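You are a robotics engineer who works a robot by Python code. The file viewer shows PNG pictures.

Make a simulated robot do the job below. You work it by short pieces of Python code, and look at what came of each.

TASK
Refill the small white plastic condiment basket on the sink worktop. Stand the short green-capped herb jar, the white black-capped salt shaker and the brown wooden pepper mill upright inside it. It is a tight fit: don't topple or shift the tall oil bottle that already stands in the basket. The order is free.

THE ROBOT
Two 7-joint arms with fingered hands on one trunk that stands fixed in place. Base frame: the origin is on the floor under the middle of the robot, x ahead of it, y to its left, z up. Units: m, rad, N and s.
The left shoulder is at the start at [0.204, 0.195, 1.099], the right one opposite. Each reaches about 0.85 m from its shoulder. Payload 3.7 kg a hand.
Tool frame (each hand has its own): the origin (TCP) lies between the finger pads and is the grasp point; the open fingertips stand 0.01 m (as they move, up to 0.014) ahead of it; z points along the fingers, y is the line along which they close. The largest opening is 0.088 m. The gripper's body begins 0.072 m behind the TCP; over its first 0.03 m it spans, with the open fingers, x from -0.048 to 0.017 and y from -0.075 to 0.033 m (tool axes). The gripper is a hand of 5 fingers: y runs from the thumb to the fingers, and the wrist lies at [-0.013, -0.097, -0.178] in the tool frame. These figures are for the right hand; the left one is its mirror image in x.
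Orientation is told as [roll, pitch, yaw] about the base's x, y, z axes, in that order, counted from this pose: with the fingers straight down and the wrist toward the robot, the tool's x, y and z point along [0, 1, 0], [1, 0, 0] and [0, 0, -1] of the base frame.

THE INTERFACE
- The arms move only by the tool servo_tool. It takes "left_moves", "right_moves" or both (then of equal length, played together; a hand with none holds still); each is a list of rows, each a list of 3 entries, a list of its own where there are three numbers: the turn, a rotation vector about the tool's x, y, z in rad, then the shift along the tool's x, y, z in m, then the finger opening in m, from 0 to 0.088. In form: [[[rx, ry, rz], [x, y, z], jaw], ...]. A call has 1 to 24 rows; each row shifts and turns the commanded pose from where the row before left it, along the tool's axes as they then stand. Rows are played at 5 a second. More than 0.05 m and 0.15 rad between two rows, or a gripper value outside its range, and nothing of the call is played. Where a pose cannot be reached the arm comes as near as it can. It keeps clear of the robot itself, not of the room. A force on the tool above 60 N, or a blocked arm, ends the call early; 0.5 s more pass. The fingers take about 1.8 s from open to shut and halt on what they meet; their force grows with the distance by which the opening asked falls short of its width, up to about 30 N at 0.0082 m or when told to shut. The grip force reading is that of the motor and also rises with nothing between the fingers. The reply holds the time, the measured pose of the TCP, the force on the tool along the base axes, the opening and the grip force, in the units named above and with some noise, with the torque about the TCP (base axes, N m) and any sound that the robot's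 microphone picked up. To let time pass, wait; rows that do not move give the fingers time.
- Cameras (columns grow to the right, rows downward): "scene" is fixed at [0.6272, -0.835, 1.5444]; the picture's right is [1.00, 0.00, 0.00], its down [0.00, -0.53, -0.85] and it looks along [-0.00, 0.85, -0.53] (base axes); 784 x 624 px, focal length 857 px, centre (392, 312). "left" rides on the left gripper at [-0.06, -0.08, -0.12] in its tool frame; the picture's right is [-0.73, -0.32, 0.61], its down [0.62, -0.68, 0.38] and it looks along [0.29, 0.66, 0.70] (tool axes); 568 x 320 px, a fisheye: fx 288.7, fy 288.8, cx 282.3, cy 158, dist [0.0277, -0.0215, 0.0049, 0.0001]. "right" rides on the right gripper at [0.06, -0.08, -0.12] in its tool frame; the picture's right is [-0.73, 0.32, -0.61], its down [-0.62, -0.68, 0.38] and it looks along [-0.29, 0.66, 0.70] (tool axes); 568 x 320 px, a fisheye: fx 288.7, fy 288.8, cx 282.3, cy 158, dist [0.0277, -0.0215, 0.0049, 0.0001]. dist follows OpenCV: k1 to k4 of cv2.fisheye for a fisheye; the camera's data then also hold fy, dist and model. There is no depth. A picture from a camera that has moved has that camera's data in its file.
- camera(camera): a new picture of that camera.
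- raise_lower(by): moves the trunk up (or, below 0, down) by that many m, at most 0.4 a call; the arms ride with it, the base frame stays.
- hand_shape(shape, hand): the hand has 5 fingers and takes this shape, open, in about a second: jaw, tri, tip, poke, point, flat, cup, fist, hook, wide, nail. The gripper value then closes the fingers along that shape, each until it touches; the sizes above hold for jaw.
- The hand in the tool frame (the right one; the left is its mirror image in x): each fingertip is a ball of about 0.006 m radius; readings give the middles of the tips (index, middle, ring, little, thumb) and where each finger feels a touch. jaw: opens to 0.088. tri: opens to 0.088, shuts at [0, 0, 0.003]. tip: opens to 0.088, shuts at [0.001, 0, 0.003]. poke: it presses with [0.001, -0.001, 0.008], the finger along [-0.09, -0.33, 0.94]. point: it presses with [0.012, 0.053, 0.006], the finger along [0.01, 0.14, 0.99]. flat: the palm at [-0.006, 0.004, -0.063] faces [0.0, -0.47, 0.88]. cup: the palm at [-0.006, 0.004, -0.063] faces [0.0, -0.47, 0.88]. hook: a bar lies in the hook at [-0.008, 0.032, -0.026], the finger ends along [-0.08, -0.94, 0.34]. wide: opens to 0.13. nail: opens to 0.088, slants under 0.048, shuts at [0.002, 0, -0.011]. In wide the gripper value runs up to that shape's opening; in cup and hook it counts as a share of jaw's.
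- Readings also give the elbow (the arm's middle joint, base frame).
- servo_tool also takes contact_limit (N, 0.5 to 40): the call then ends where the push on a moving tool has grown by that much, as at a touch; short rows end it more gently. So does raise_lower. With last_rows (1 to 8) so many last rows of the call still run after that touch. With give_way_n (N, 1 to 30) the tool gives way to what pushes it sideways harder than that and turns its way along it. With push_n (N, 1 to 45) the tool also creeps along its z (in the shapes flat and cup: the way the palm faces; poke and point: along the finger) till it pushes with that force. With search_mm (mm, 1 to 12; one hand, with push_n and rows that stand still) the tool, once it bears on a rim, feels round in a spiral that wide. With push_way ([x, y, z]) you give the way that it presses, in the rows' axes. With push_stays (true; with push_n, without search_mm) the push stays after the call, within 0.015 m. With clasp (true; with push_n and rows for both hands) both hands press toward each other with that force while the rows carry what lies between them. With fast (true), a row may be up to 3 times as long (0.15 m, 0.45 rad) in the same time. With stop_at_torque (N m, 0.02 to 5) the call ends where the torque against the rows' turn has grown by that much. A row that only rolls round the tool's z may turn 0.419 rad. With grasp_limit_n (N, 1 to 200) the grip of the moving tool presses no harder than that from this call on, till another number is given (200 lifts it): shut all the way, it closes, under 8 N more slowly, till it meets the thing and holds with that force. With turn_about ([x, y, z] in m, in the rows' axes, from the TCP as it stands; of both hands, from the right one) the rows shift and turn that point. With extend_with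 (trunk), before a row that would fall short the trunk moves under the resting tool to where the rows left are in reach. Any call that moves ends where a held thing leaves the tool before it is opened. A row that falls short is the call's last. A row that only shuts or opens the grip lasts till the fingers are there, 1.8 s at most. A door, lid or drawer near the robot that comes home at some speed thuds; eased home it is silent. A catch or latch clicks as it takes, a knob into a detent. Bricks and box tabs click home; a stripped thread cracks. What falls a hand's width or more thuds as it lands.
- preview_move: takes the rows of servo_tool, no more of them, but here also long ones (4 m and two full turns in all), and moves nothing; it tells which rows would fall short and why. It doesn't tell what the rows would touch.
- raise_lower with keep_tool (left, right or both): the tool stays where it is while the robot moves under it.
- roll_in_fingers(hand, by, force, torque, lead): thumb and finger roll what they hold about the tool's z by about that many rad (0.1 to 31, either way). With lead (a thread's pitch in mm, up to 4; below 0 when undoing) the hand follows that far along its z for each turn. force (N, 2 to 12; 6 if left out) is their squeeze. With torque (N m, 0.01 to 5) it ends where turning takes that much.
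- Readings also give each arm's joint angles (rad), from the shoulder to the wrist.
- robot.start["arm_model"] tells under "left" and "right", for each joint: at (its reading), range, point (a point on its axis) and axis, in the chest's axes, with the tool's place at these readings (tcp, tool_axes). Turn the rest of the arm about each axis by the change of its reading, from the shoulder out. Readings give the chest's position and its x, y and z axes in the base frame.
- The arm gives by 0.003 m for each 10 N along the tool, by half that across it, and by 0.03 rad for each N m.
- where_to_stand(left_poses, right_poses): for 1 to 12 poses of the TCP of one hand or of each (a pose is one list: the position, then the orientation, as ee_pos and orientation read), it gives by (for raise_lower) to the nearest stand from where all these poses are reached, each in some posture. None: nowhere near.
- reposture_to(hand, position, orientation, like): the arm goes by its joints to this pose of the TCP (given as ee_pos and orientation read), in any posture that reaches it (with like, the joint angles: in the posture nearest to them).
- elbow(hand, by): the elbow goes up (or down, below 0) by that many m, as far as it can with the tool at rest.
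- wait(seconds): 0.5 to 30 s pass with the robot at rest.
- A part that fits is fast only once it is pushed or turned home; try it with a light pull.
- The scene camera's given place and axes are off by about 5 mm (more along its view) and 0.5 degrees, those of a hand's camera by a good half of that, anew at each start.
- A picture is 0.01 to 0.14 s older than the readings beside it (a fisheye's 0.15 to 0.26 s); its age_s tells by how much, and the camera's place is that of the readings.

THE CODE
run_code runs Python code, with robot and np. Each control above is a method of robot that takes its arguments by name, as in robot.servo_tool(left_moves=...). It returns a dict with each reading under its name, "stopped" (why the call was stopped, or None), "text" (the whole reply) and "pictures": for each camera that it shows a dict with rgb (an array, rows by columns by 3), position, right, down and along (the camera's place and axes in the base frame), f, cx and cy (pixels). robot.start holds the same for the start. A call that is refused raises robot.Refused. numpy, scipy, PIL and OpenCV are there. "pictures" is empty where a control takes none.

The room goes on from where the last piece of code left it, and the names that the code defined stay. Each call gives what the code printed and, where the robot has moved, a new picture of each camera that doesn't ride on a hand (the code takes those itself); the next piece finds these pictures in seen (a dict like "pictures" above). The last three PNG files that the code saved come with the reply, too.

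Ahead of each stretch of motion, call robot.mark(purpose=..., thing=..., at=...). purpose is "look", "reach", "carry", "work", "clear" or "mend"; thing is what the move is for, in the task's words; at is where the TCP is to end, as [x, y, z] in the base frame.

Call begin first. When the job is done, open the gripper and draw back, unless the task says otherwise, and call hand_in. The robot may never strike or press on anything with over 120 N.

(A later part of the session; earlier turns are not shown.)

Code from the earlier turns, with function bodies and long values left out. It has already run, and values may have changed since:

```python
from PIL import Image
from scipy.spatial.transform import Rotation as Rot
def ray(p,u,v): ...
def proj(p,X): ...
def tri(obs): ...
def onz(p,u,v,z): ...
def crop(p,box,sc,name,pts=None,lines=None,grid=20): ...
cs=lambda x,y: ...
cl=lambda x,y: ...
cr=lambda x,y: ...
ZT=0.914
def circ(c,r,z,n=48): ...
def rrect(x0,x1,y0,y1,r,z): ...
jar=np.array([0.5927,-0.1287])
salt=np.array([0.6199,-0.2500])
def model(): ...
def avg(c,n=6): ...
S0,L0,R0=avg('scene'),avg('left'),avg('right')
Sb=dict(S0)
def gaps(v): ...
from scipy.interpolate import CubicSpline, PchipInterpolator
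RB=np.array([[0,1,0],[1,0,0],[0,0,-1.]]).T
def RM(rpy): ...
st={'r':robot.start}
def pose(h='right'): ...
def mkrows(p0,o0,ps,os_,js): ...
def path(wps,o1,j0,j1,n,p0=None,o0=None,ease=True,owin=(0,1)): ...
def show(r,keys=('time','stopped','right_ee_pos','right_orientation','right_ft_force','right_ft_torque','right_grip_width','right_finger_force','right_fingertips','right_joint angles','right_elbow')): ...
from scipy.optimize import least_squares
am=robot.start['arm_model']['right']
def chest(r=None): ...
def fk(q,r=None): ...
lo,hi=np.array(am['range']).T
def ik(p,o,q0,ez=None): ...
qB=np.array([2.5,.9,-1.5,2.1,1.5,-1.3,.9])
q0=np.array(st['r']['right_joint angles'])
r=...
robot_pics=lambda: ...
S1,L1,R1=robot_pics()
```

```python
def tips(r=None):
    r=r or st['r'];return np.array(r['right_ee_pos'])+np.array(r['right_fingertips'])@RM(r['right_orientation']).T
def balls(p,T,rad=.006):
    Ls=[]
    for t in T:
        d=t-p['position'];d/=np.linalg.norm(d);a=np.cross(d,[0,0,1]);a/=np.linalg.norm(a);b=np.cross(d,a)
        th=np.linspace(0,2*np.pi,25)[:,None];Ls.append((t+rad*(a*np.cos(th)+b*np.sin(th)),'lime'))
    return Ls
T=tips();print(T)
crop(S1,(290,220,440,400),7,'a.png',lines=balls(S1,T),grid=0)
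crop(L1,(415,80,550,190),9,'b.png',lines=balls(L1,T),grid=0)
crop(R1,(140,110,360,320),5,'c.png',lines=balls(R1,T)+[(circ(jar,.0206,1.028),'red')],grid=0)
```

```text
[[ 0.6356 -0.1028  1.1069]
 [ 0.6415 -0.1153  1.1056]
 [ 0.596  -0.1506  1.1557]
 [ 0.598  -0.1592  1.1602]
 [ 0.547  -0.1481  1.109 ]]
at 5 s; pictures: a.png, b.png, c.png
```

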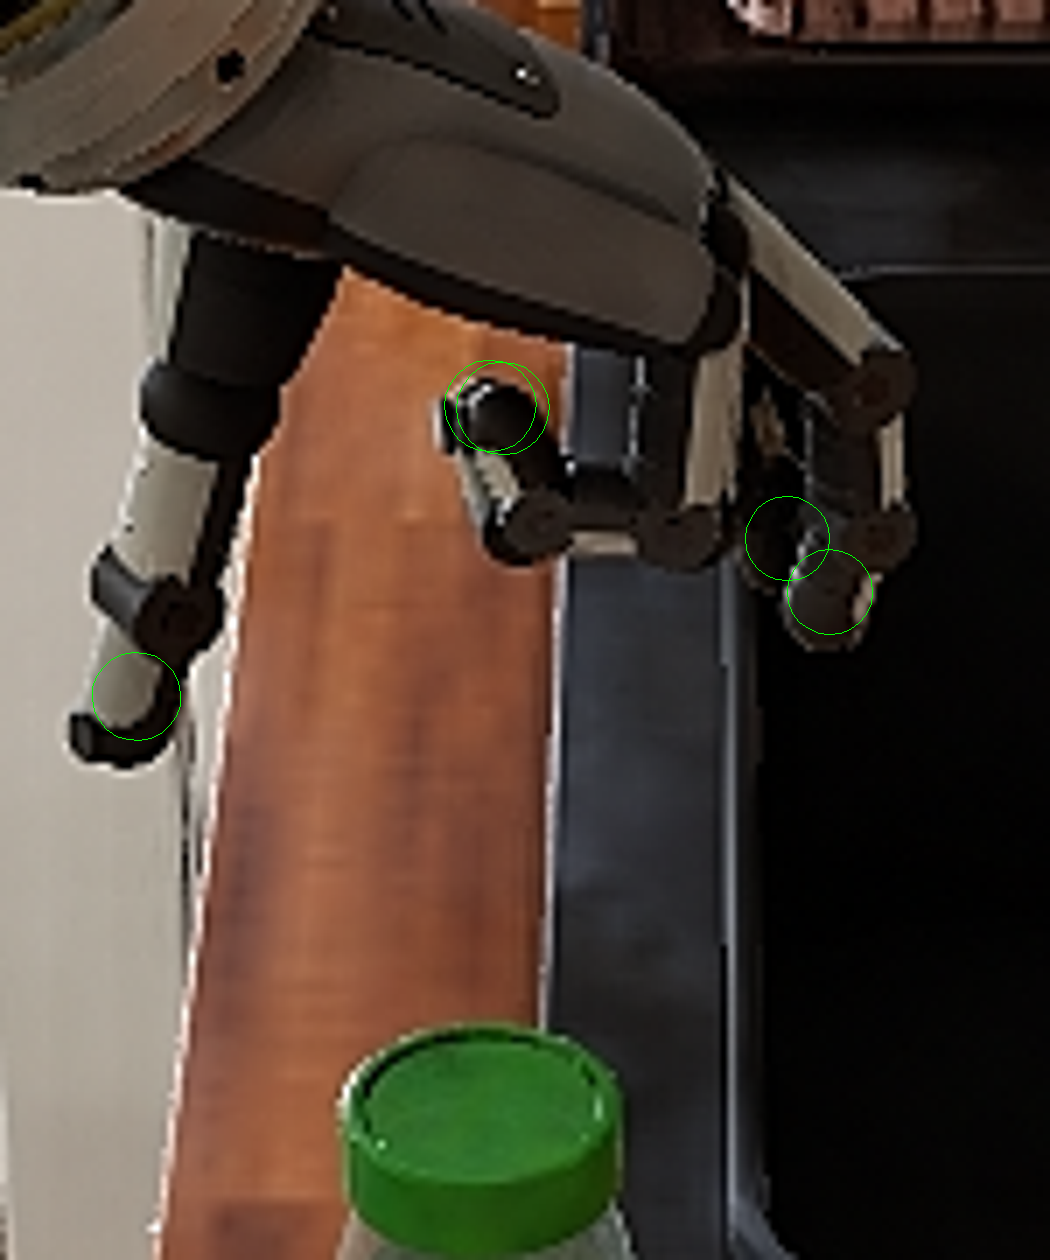

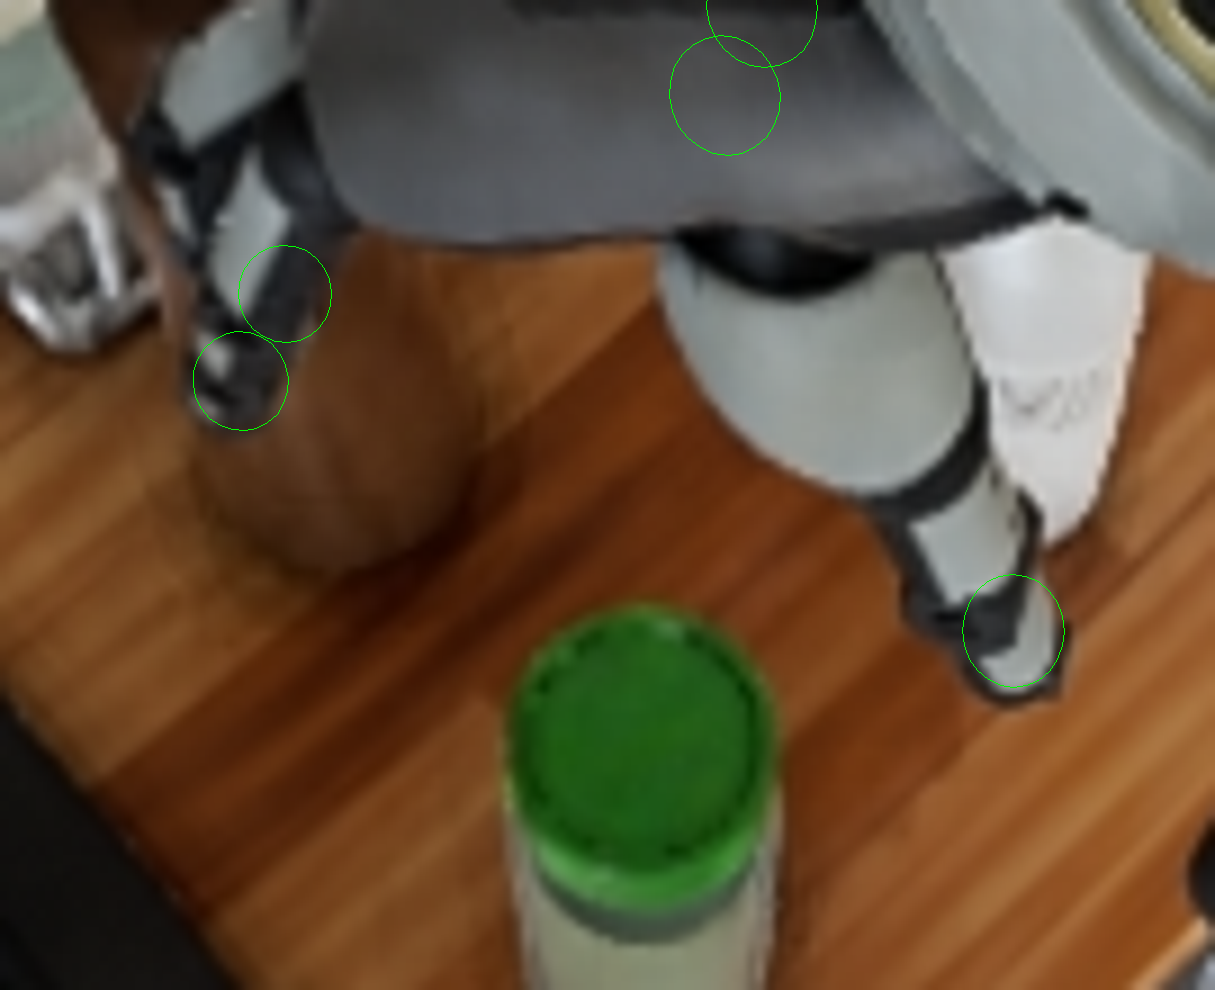

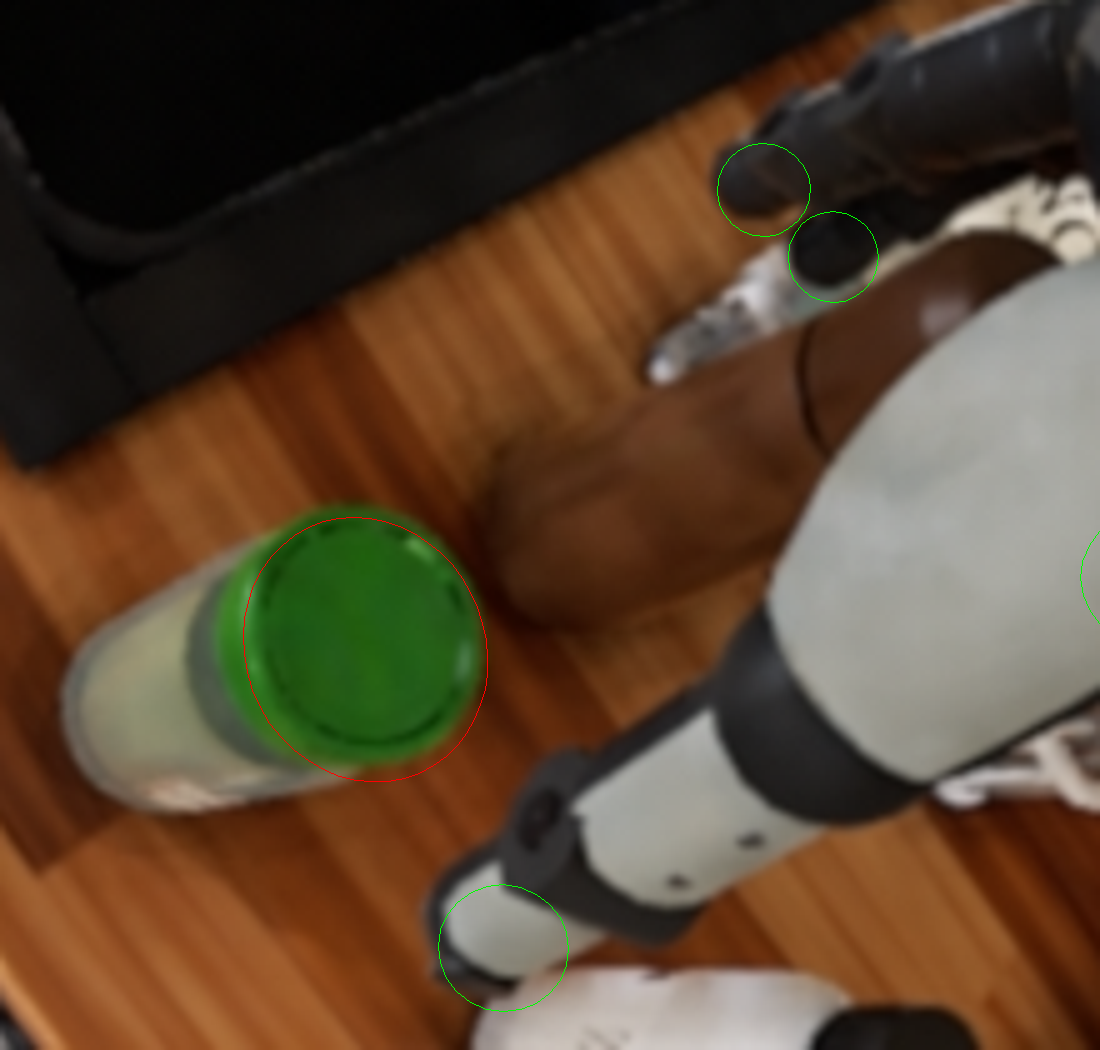

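```python
rows,ps=path([[jar[0],jar[1],1.024]],[0,0,.4],.0865,.056,7)
r=robot.servo_tool(right_moves=rows);show(r)
e=np.array(r['right_ee_pos'])-[jar[0],jar[1],1.024];print(e)
if r['stopped'] is None and np.abs(e).max()<.0025:
    r=robot.servo_tool(right_moves=[[[0,0,0],[0,0,0],0.0]],grasp_limit_n=14);show(r)
S2,L2,R2=robot_pics()
def cyl(c,prof,col='red'): return [(circ(c,rr,z),col) for rr,z in prof]
JAR=[(.022,ZT+.002),(.022,1.003),(.0206,1.028)]
crop(S2,(290,300,440,490),6,'a.png',lines=cyl(jar,JAR),grid=0)
crop(R2,(0,0,568,320),2.5,'b.png',lines=cyl(jar,JAR),grid=0)
```

```text
time: 7.0
right_ee_pos: [0.5954, -0.1306, 1.0251]
right_orientation: [-0.001, 0.0, 0.402]
right_ft_force: [0.3, -1.1, -0.2]
right_ft_torque: [-0.03, 0.03, 0.03]
right_grip_width: 0.0569
right_finger_force: 0.1
right_shape: tri
right_fingertips: [[0.007, 0.0336, 0.0036], [-0.0078, 0.0333, 0.0037], [-0.021, -0.0065, -0.0465], [-0.0299, -0.0062, -0.0526], [-0.0006, -0.0341, 0.0022]]
right_joint angles: [2.243, 1.005, -1.328, 2.274, 1.344, -1.379, 0.899]
right_elbow: [0.4042, -0.4611, 1.1306]
right joints allow a turn about the tool's z of: [2.443, -3.665]
trunk travel left (down, up): [-0.125, 0.29]
chest position: [0.1873, 0.0004, 1.1079]
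[ 0.0027 -0.0019  0.0011]
at 7 s; pictures: scene, a.png, b.png
```

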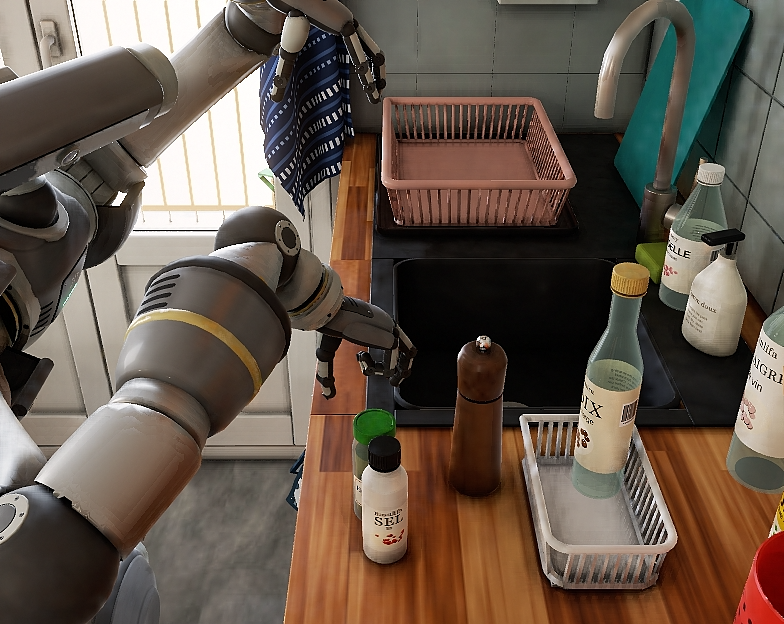

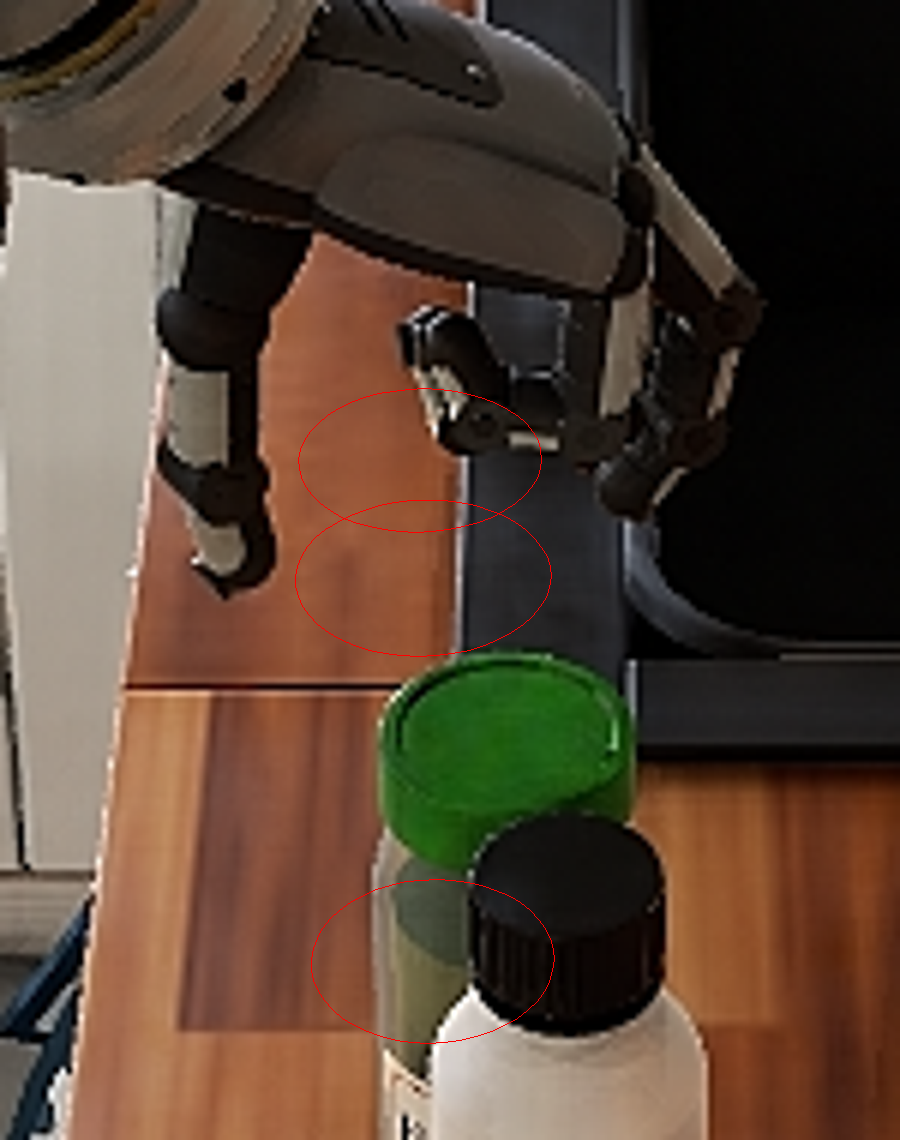

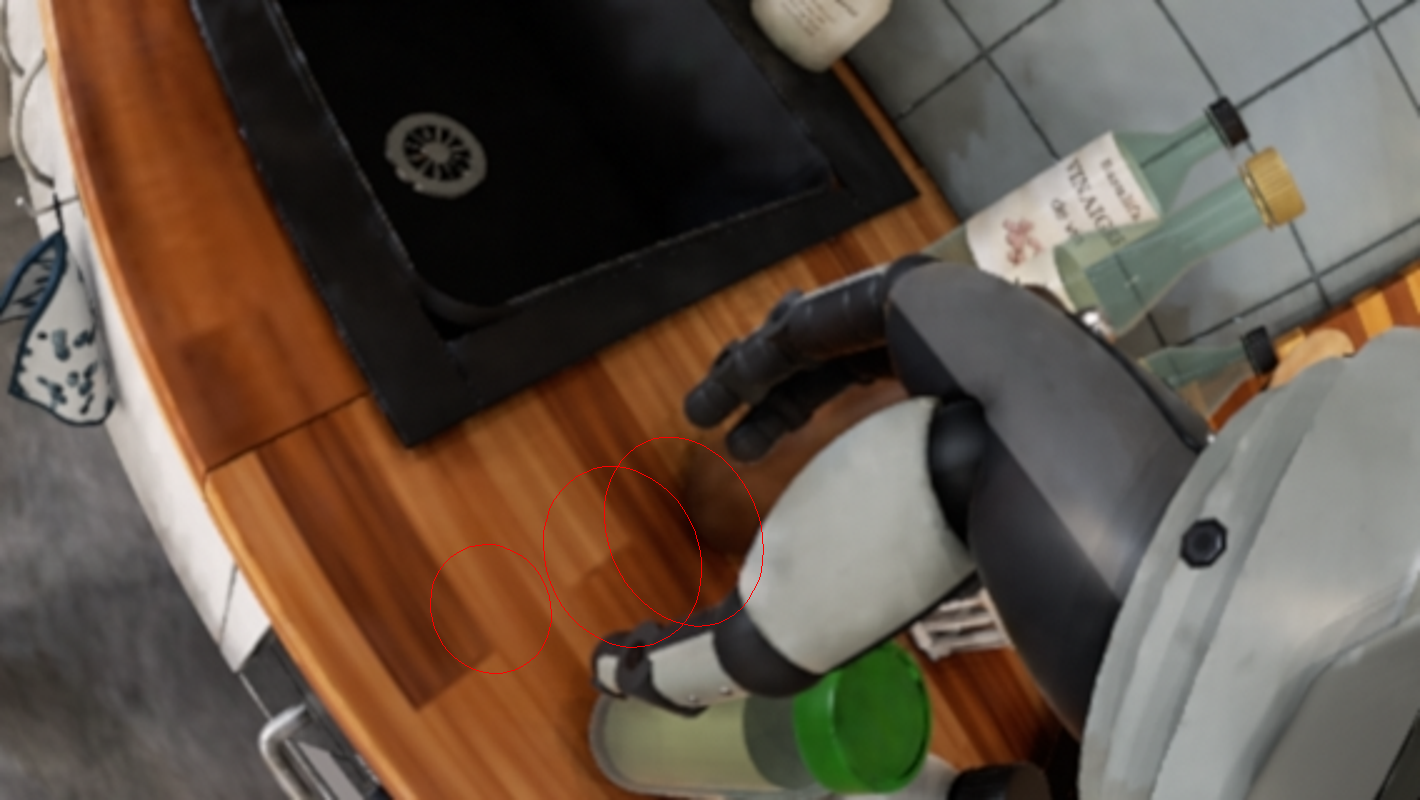

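```python
print(r['text'])
crop(S2,(330,390,430,580),7,'a.png',grid=10,lines=cyl(salt,[(.0213,ZT+.002),(.0144,1.042)]))
crop(L2,(400,40,568,230),7,'b.png',grid=10,lines=cyl(salt,[(.0213,ZT+.002),(.0144,1.042)]))
crop(R2,(220,230,440,320),6,'c.png',grid=10,lines=cyl(salt,[(.0213,ZT+.002),(.0144,1.042)]))
```

```text
time: 7.0
left_ee_pos: [0.5595, 0.0249, 1.273]
left_orientation: [-0.001, 0.0, 0.0]
left_ft_force: [-1.1, 0.2, 0.0]
left_ft_torque: [0.04, -0.01, -0.02]
left_grip_width: 0.0875
left_finger_force: 0.0
left_shape: jaw
left_fingertips: [[-0.005, 0.0495, 0.0018], [0.0092, 0.05, 0.0035], [0.0231, 0.0496, 0.0005], [0.0366, 0.0485, -0.0154], [-0.0001, -0.0504, 0.0008]]
left_joint angles: [2.712, 0.396, -1.11, 1.719, 1.581, -2.012, 1.312]
left_elbow: [0.4606, 0.2986, 1.2841]
right_ee_pos: [0.5954, -0.1306, 1.0251]
right_orientation: [-0.001, 0.0, 0.402]
right_ft_force: [0.3, -1.1, -0.2]
right_ft_torque: [-0.03, 0.03, 0.03]
right_grip_width: 0.0569
right_finger_force: 0.1
right_shape: tri
right_fingertips: [[0.007, 0.0336, 0.0036], [-0.0078, 0.0333, 0.0037], [-0.021, -0.0065, -0.0465], [-0.0299, -0.0062, -0.0526], [-0.0006, -0.0341, 0.0022]]
right_joint angles: [2.243, 1.005, -1.328, 2.274, 1.344, -1.379, 0.899]
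right_elbow: [0.4042, -0.4611, 1.1306]
right joints allow a turn about the tool's z of: [2.443, -3.665]
trunk travel left (down, up): [-0.125, 0.29]
chest position: [0.1873, 0.0004, 1.1079]
chest axes: [[0.8507, 0.0, -0.5256], [0.0, 1.0, 0.0], [0.5256, 0.0, 0.8507]]
at 7 s; pictures: a.png, b.png, c.png
```

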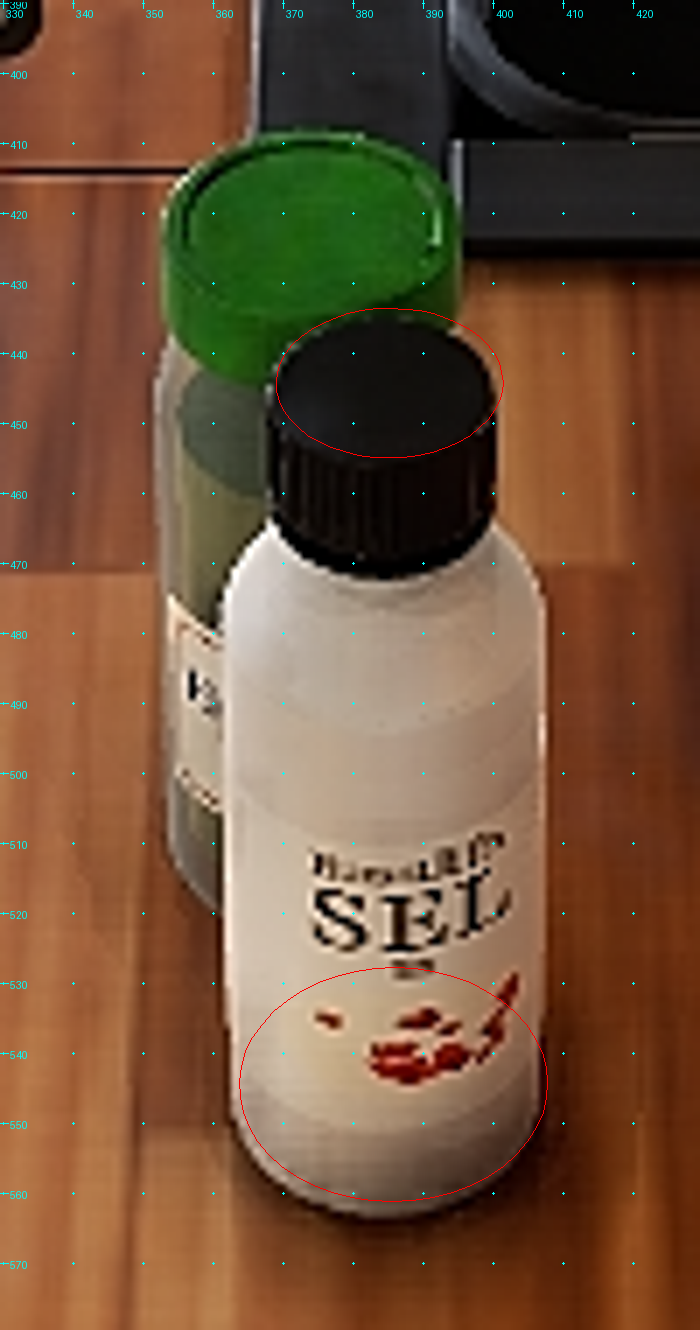

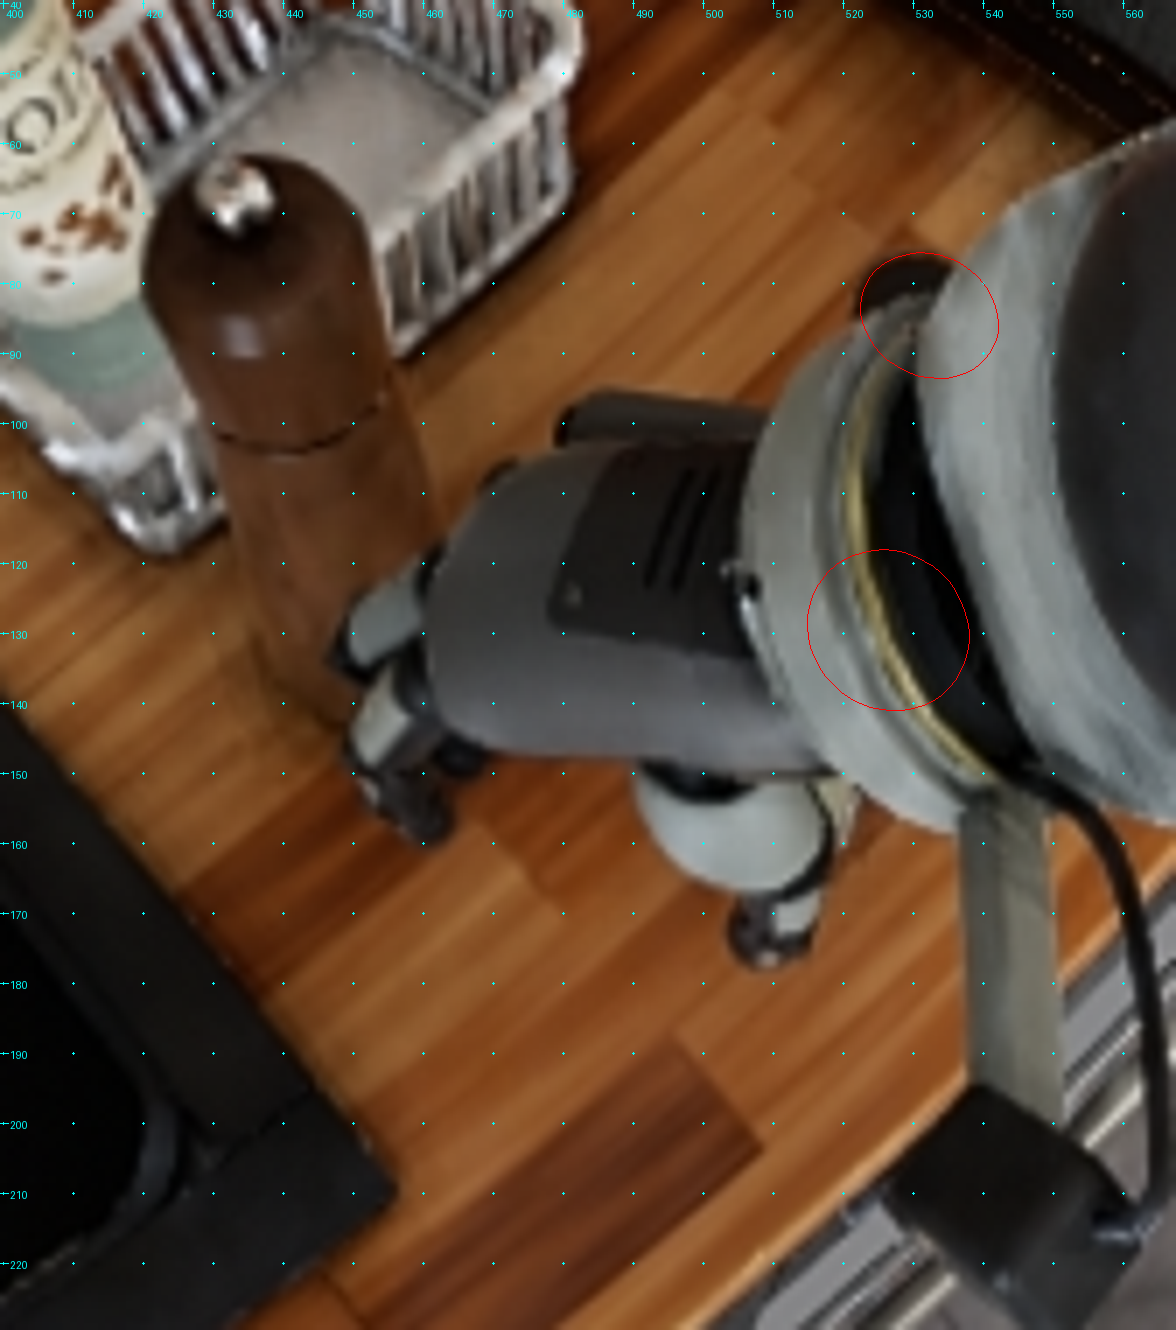

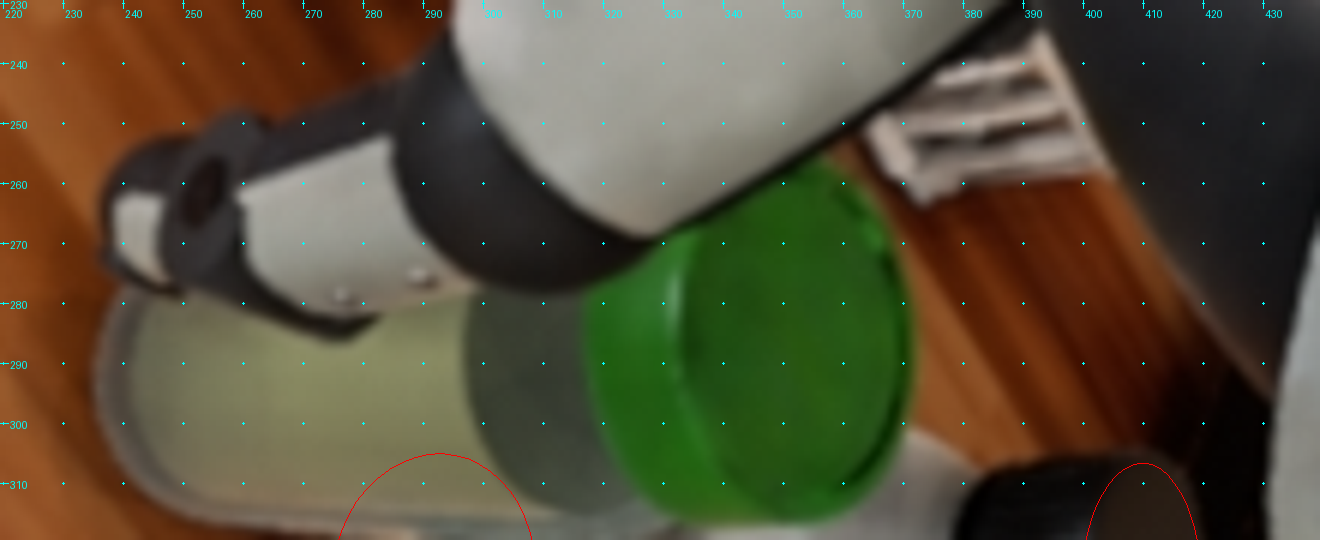

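```python
print(onz(Sb,374,422.3,1.028))
Rb=dict(R2);Rb['cy']=R2['cy']-2.6;Rb['cx']=R2['cx']-0.8
print(tri([(Sb,374,422.3),(Rb,351.5,285)]))
jar2=onz(Sb,374,422.3,1.028)[:2]
print(np.linalg.norm(jar2-salt))
S3,L3,R3=robot_pics()
Sb3=dict(S3);Sb3['cx']=Sb['cx'];Sb3['cy']=Sb['cy']
crop(Sb3,(330,390,430,580),7,'a.png',grid=0,lines=cyl(salt,[(.0213,ZT+.002),(.0144,1.042)])+cyl(jar2,JAR))
Rb['rgb']=R3['rgb']
crop(Rb,(220,230,440,320),6,'c.png',grid=0,lines=cyl(jar2,JAR))
d=np.abs(S3['rgb'].astype(int)-S0['rgb']).max(2);Image.fromarray(np.clip(d*4,0,255).astype(np.uint8)).save('b.png')
```

```text
[ 0.6099 -0.2012  1.028 ]
(array([ 0.6101, -0.1986,  1.0262]), [array([ 0.3, -0.2]), array([-0.3,  0.5])])
0.049826327296118904
at 7 s; pictures: a.png, c.png, b.png
```

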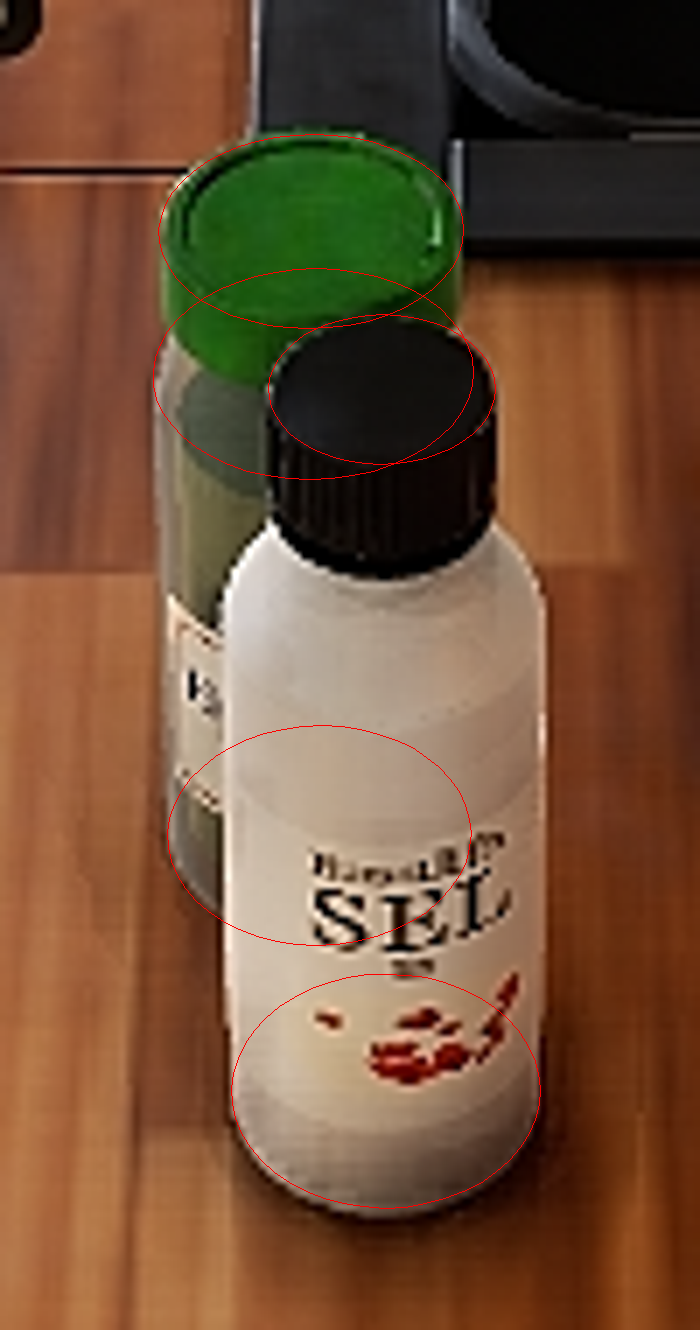

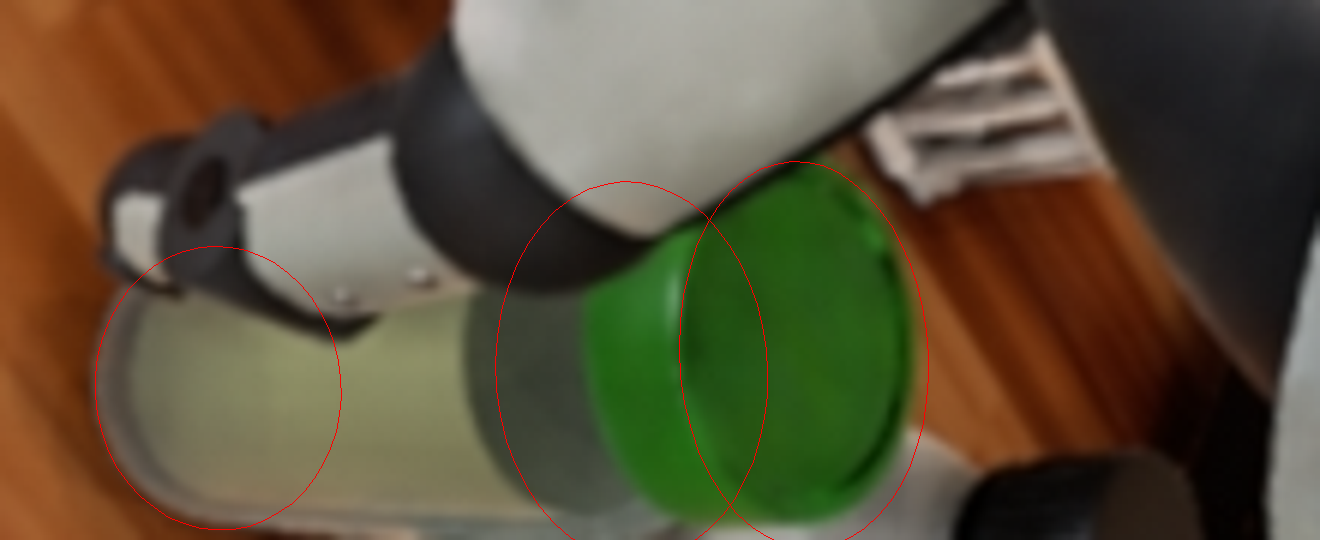

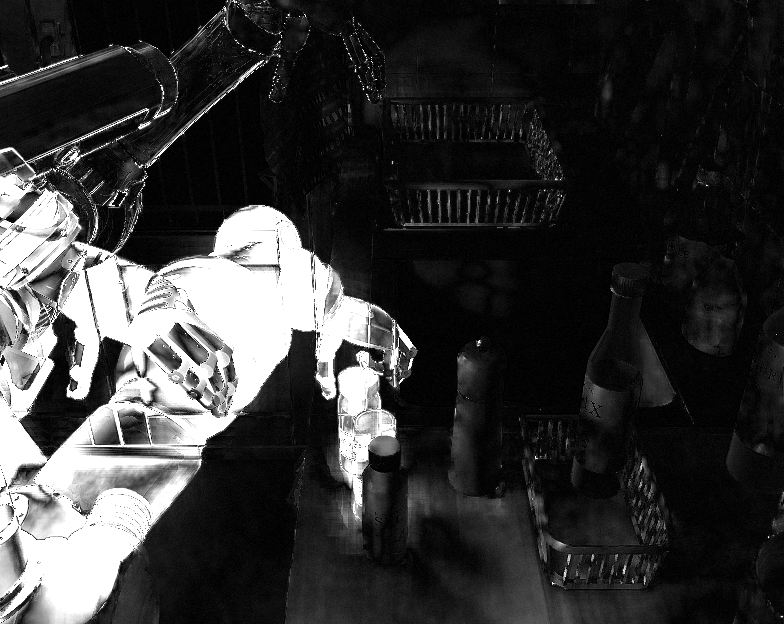

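```python
p,o=pose();Rm=RM(o)
for xt in (-.022,-.034,-.042):
    oo,d=ray(Sb,290+480/6,300+457/6);ot=Rm.T@(oo-p);dt=Rm.T@d;print(xt,ot+dt*(xt-ot[0])/dt[0])
jar=np.array([.610,-.200])
rows,ps=path([[.603,-.165,1.028],[jar[0],jar[1],1.0245]],[0,0,.25],.066,.062,6,owin=(0,.6))
print(robot.preview_move(right_moves=rows)['text'])
```

```text
-0.022 [-0.022   0.0012 -0.0197]
-0.034 [-0.034  -0.0034 -0.029 ]
-0.042 [-0.042  -0.0065 -0.0353]
every row is in reach
right fingertips at the last pose, as now bent (base frame): [[0.638, -0.184, 1.021], [0.642, -0.198, 1.021], [0.606, -0.22, 1.071], [0.607, -0.229, 1.076], [0.574, -0.207, 1.022]]
at 7 s; pictures: scene
```

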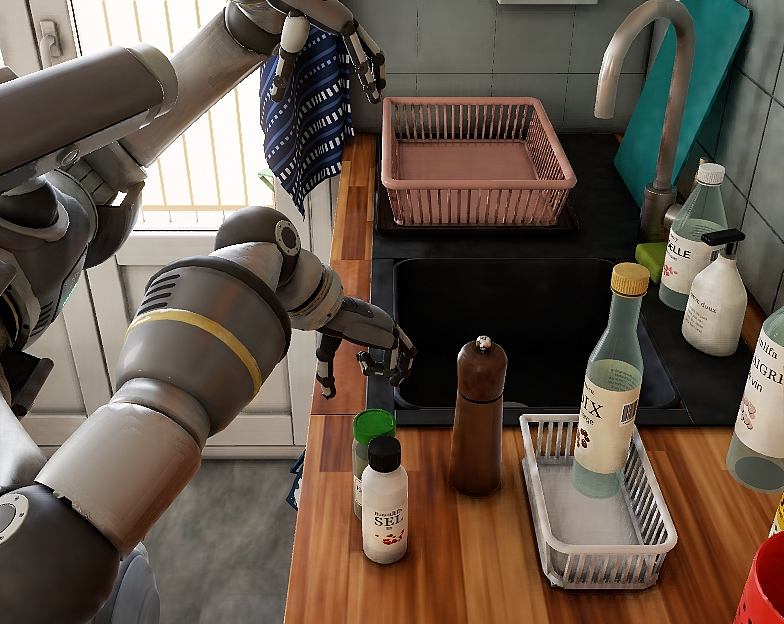

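```python
robot.mark(purpose='mend',thing='green-capped herb jar',at=[jar[0],jar[1],1.0245])
r=robot.servo_tool(right_moves=rows);show(r)
def bias(p,dx,dy):
    q=dict(p);q['cx']=p['cx']+dx;q['cy']=p['cy']+dy;return q
def pics():
    S,L,R=robot_pics();return bias(S,-1.1,.9),bias(L,-.4,-.3),bias(R,-.8,-2.6)
S,L,R=pics()
JAR=[(.022,ZT+.002),(.022,1.003),(.0204,1.027)]
SALT=[(.0213,ZT+.002),(.0213,1.003),(.0144,1.042)]
crop(S,(310,350,440,580),5,'a.png',grid=0,lines=cyl(jar,JAR)+balls(S,tips()))
crop(R,(130,100,400,320),4,'b.png',grid=0,lines=cyl(jar,JAR)+balls(R,tips()))
```

```text
time: 8.6
right_ee_pos: [0.6065, -0.199, 1.0229]
right_orientation: [0.002, 0.001, 0.247]
right_ft_force: [-0.4, -0.3, -0.7]
right_ft_torque: [0.0, 0.03, 0.04]
right_grip_width: 0.0634
right_finger_force: 0.0
right_shape: tri
right_fingertips: [[0.0073, 0.0375, 0.0036], [-0.0074, 0.0369, 0.0028], [-0.021, -0.0065, -0.0465], [-0.0308, -0.0072, -0.0512], [-0.0003, -0.0379, 0.003]]
right_joint angles: [2.211, 1.166, -1.306, 2.248, 1.335, -1.388, 0.857]
right_elbow: [0.3622, -0.4866, 1.1197]
right joints allow a turn about the tool's z of: [2.443, -3.665]
trunk travel left (down, up): [-0.125, 0.29]
chest position: [0.1873, 0.0004, 1.1079]
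at 9 s; pictures: scene, a.png, b.png
```

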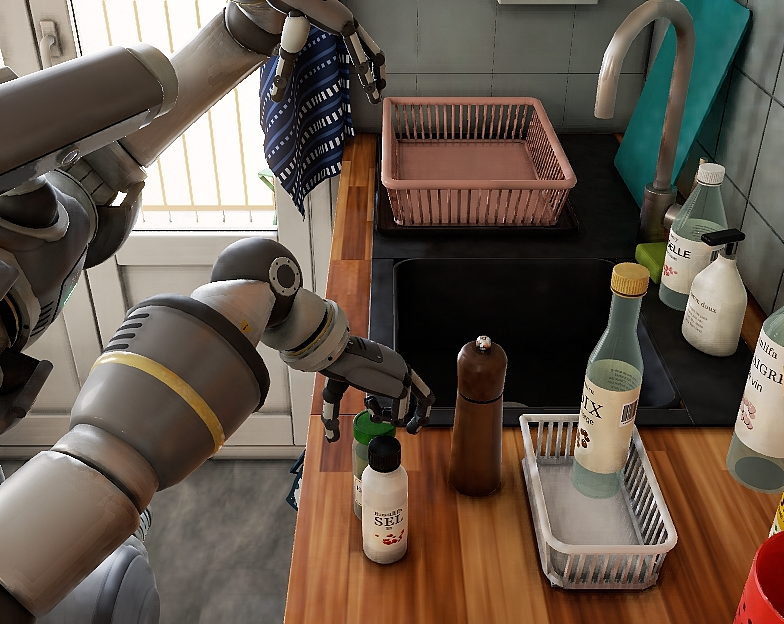

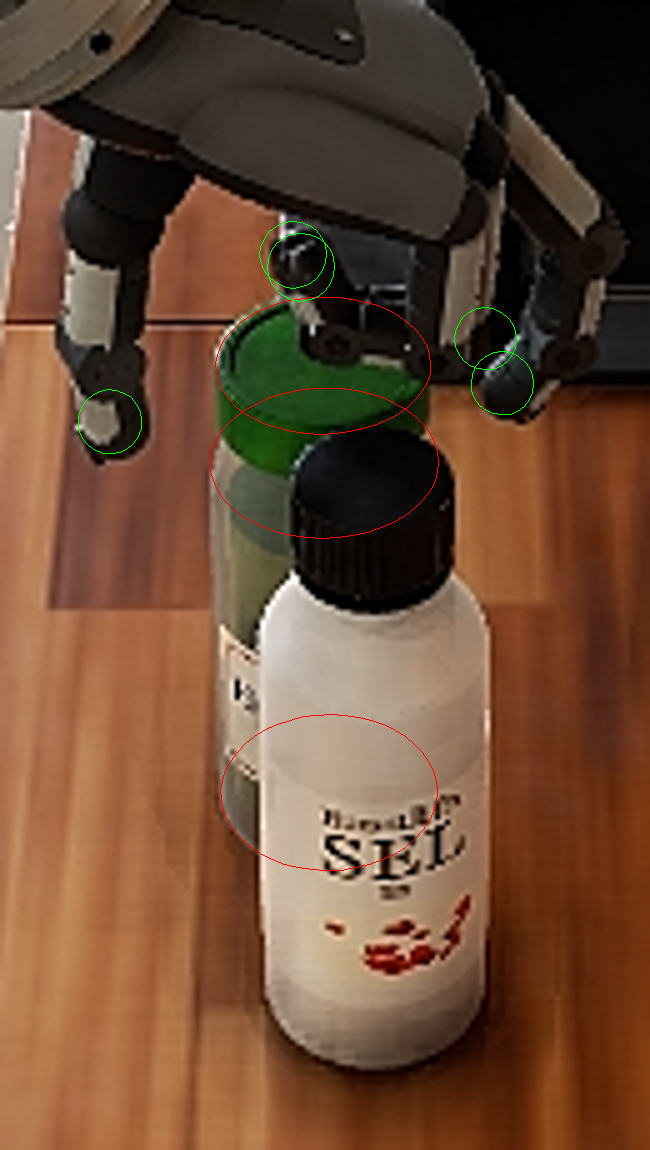

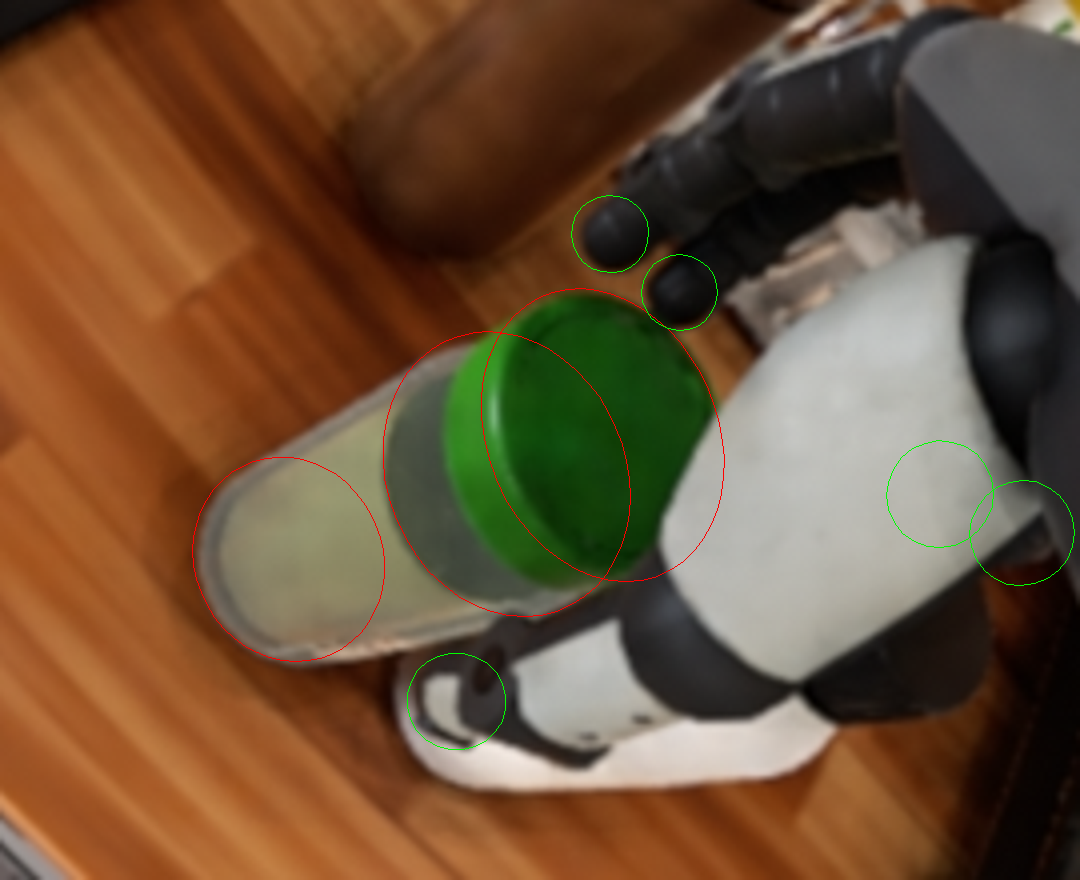

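```python
def meas(n=5):
    rs=[robot.camera(camera='right') for _ in range(n)]
    if 'right_ee_pos' not in rs[0]: return pose()
    A=np.array([r['right_ee_pos']+r['right_orientation'] if isinstance(r['right_ee_pos'],list) else np.r_[r['right_ee_pos'],r['right_orientation']] for r in rs])
    print('std',A.std(0));return A.mean(0)[:3],A.mean(0)[3:]
print(meas())
cmd=[np.array([.6074,-.1988,1.0247]),np.array([0,0,.248])]
def go(ps,os_,js,**kw):
    rows=mkrows(cmd[0],cmd[1],ps,os_,js)
    r=robot.servo_tool(right_moves=rows,**kw);show(r)
    if r['stopped'] is None: cmd[0]=np.array(ps[-1],float);cmd[1]=np.array(os_[-1],float)
    else: cmd[0],cmd[1]=pose()
    return r
def plan(wps,o1,j0,j1,n,owin=(0,1),jwin=(0,.75),p0=None,o0=None):
    p0=cmd[0] if p0 is None else p0;o0=cmd[1] if o0 is None else o0
    W=np.array([p0]+list(wps),float)
    s=np.r_[0,np.cumsum(np.linalg.norm(np.diff(W,axis=0),axis=1))];s/=s[-1]
    t=np.arange(1,n+1)/n;u=0.75*(0.5-0.5*np.cos(np.pi*t))+0.25*t
    ps=PchipInterpolator(s,W)(u);w=np.clip((u-owin[0])/(owin[1]-owin[0]),0,1);wj=np.clip((u-jwin[0])/(jwin[1]-jwin[0]),0,1)
    return list(ps),[np.array(o0)+(np.array(o1)-np.array(o0))*a for a in w],[j0+(j1-j0)*a for a in wj]
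robot.mark(purpose='reach',thing='green-capped herb jar',at=[jar[0],jar[1],1.0245])
g=np.array([.6105,-.1998,1.025])
r=go([g,g],[cmd[1]]*2,[.054,0.0],grasp_limit_n=14)
S,L,R=pics()
crop(S,(310,350,440,580),5,'a.png',grid=0,lines=cyl(jar,JAR)+balls(S,tips()))
crop(R,(130,100,400,320),4,'b.png',grid=0,lines=cyl(jar,JAR)+balls(R,tips()))
```

```text
(array([ 0.6065, -0.199 ,  1.0229]), array([0.002, 0.001, 0.247]))
time: 10.3
right_ee_pos: [0.6107, -0.2008, 1.0249]
right_orientation: [0.002, 0.001, 0.247]
right_ft_force: [-0.6, 0.0, 0.9]
right_ft_torque: [0.01, 0.0, 0.01]
right_grip_width: 0.0373
right_finger_force: 14.6
right_shape: tri
right_fingertips: [[0.007, 0.0233, 0.003], [-0.008, 0.0234, 0.0027], [-0.0211, -0.0064, -0.0478], [-0.0299, -0.0073, -0.053], [0.0001, -0.0267, 0.0028]]
right_touch: [[0.006, 0.0197, 0.0028], [-0.0072, 0.0189, 0.0031], -, -, [0.0006, -0.0227, 0.0026]]
right_joint angles: [2.211, 1.162, -1.306, 2.238, 1.337, -1.386, 0.846]
right_elbow: [0.3621, -0.4861, 1.1189]
right joints allow a turn about the tool's z of: [2.443, -3.665]
trunk travel left (down, up): [-0.125, 0.29]
chest position: [0.1874, 0.0003, 1.1079]
at 10 s; pictures: scene, a.png, b.png
```

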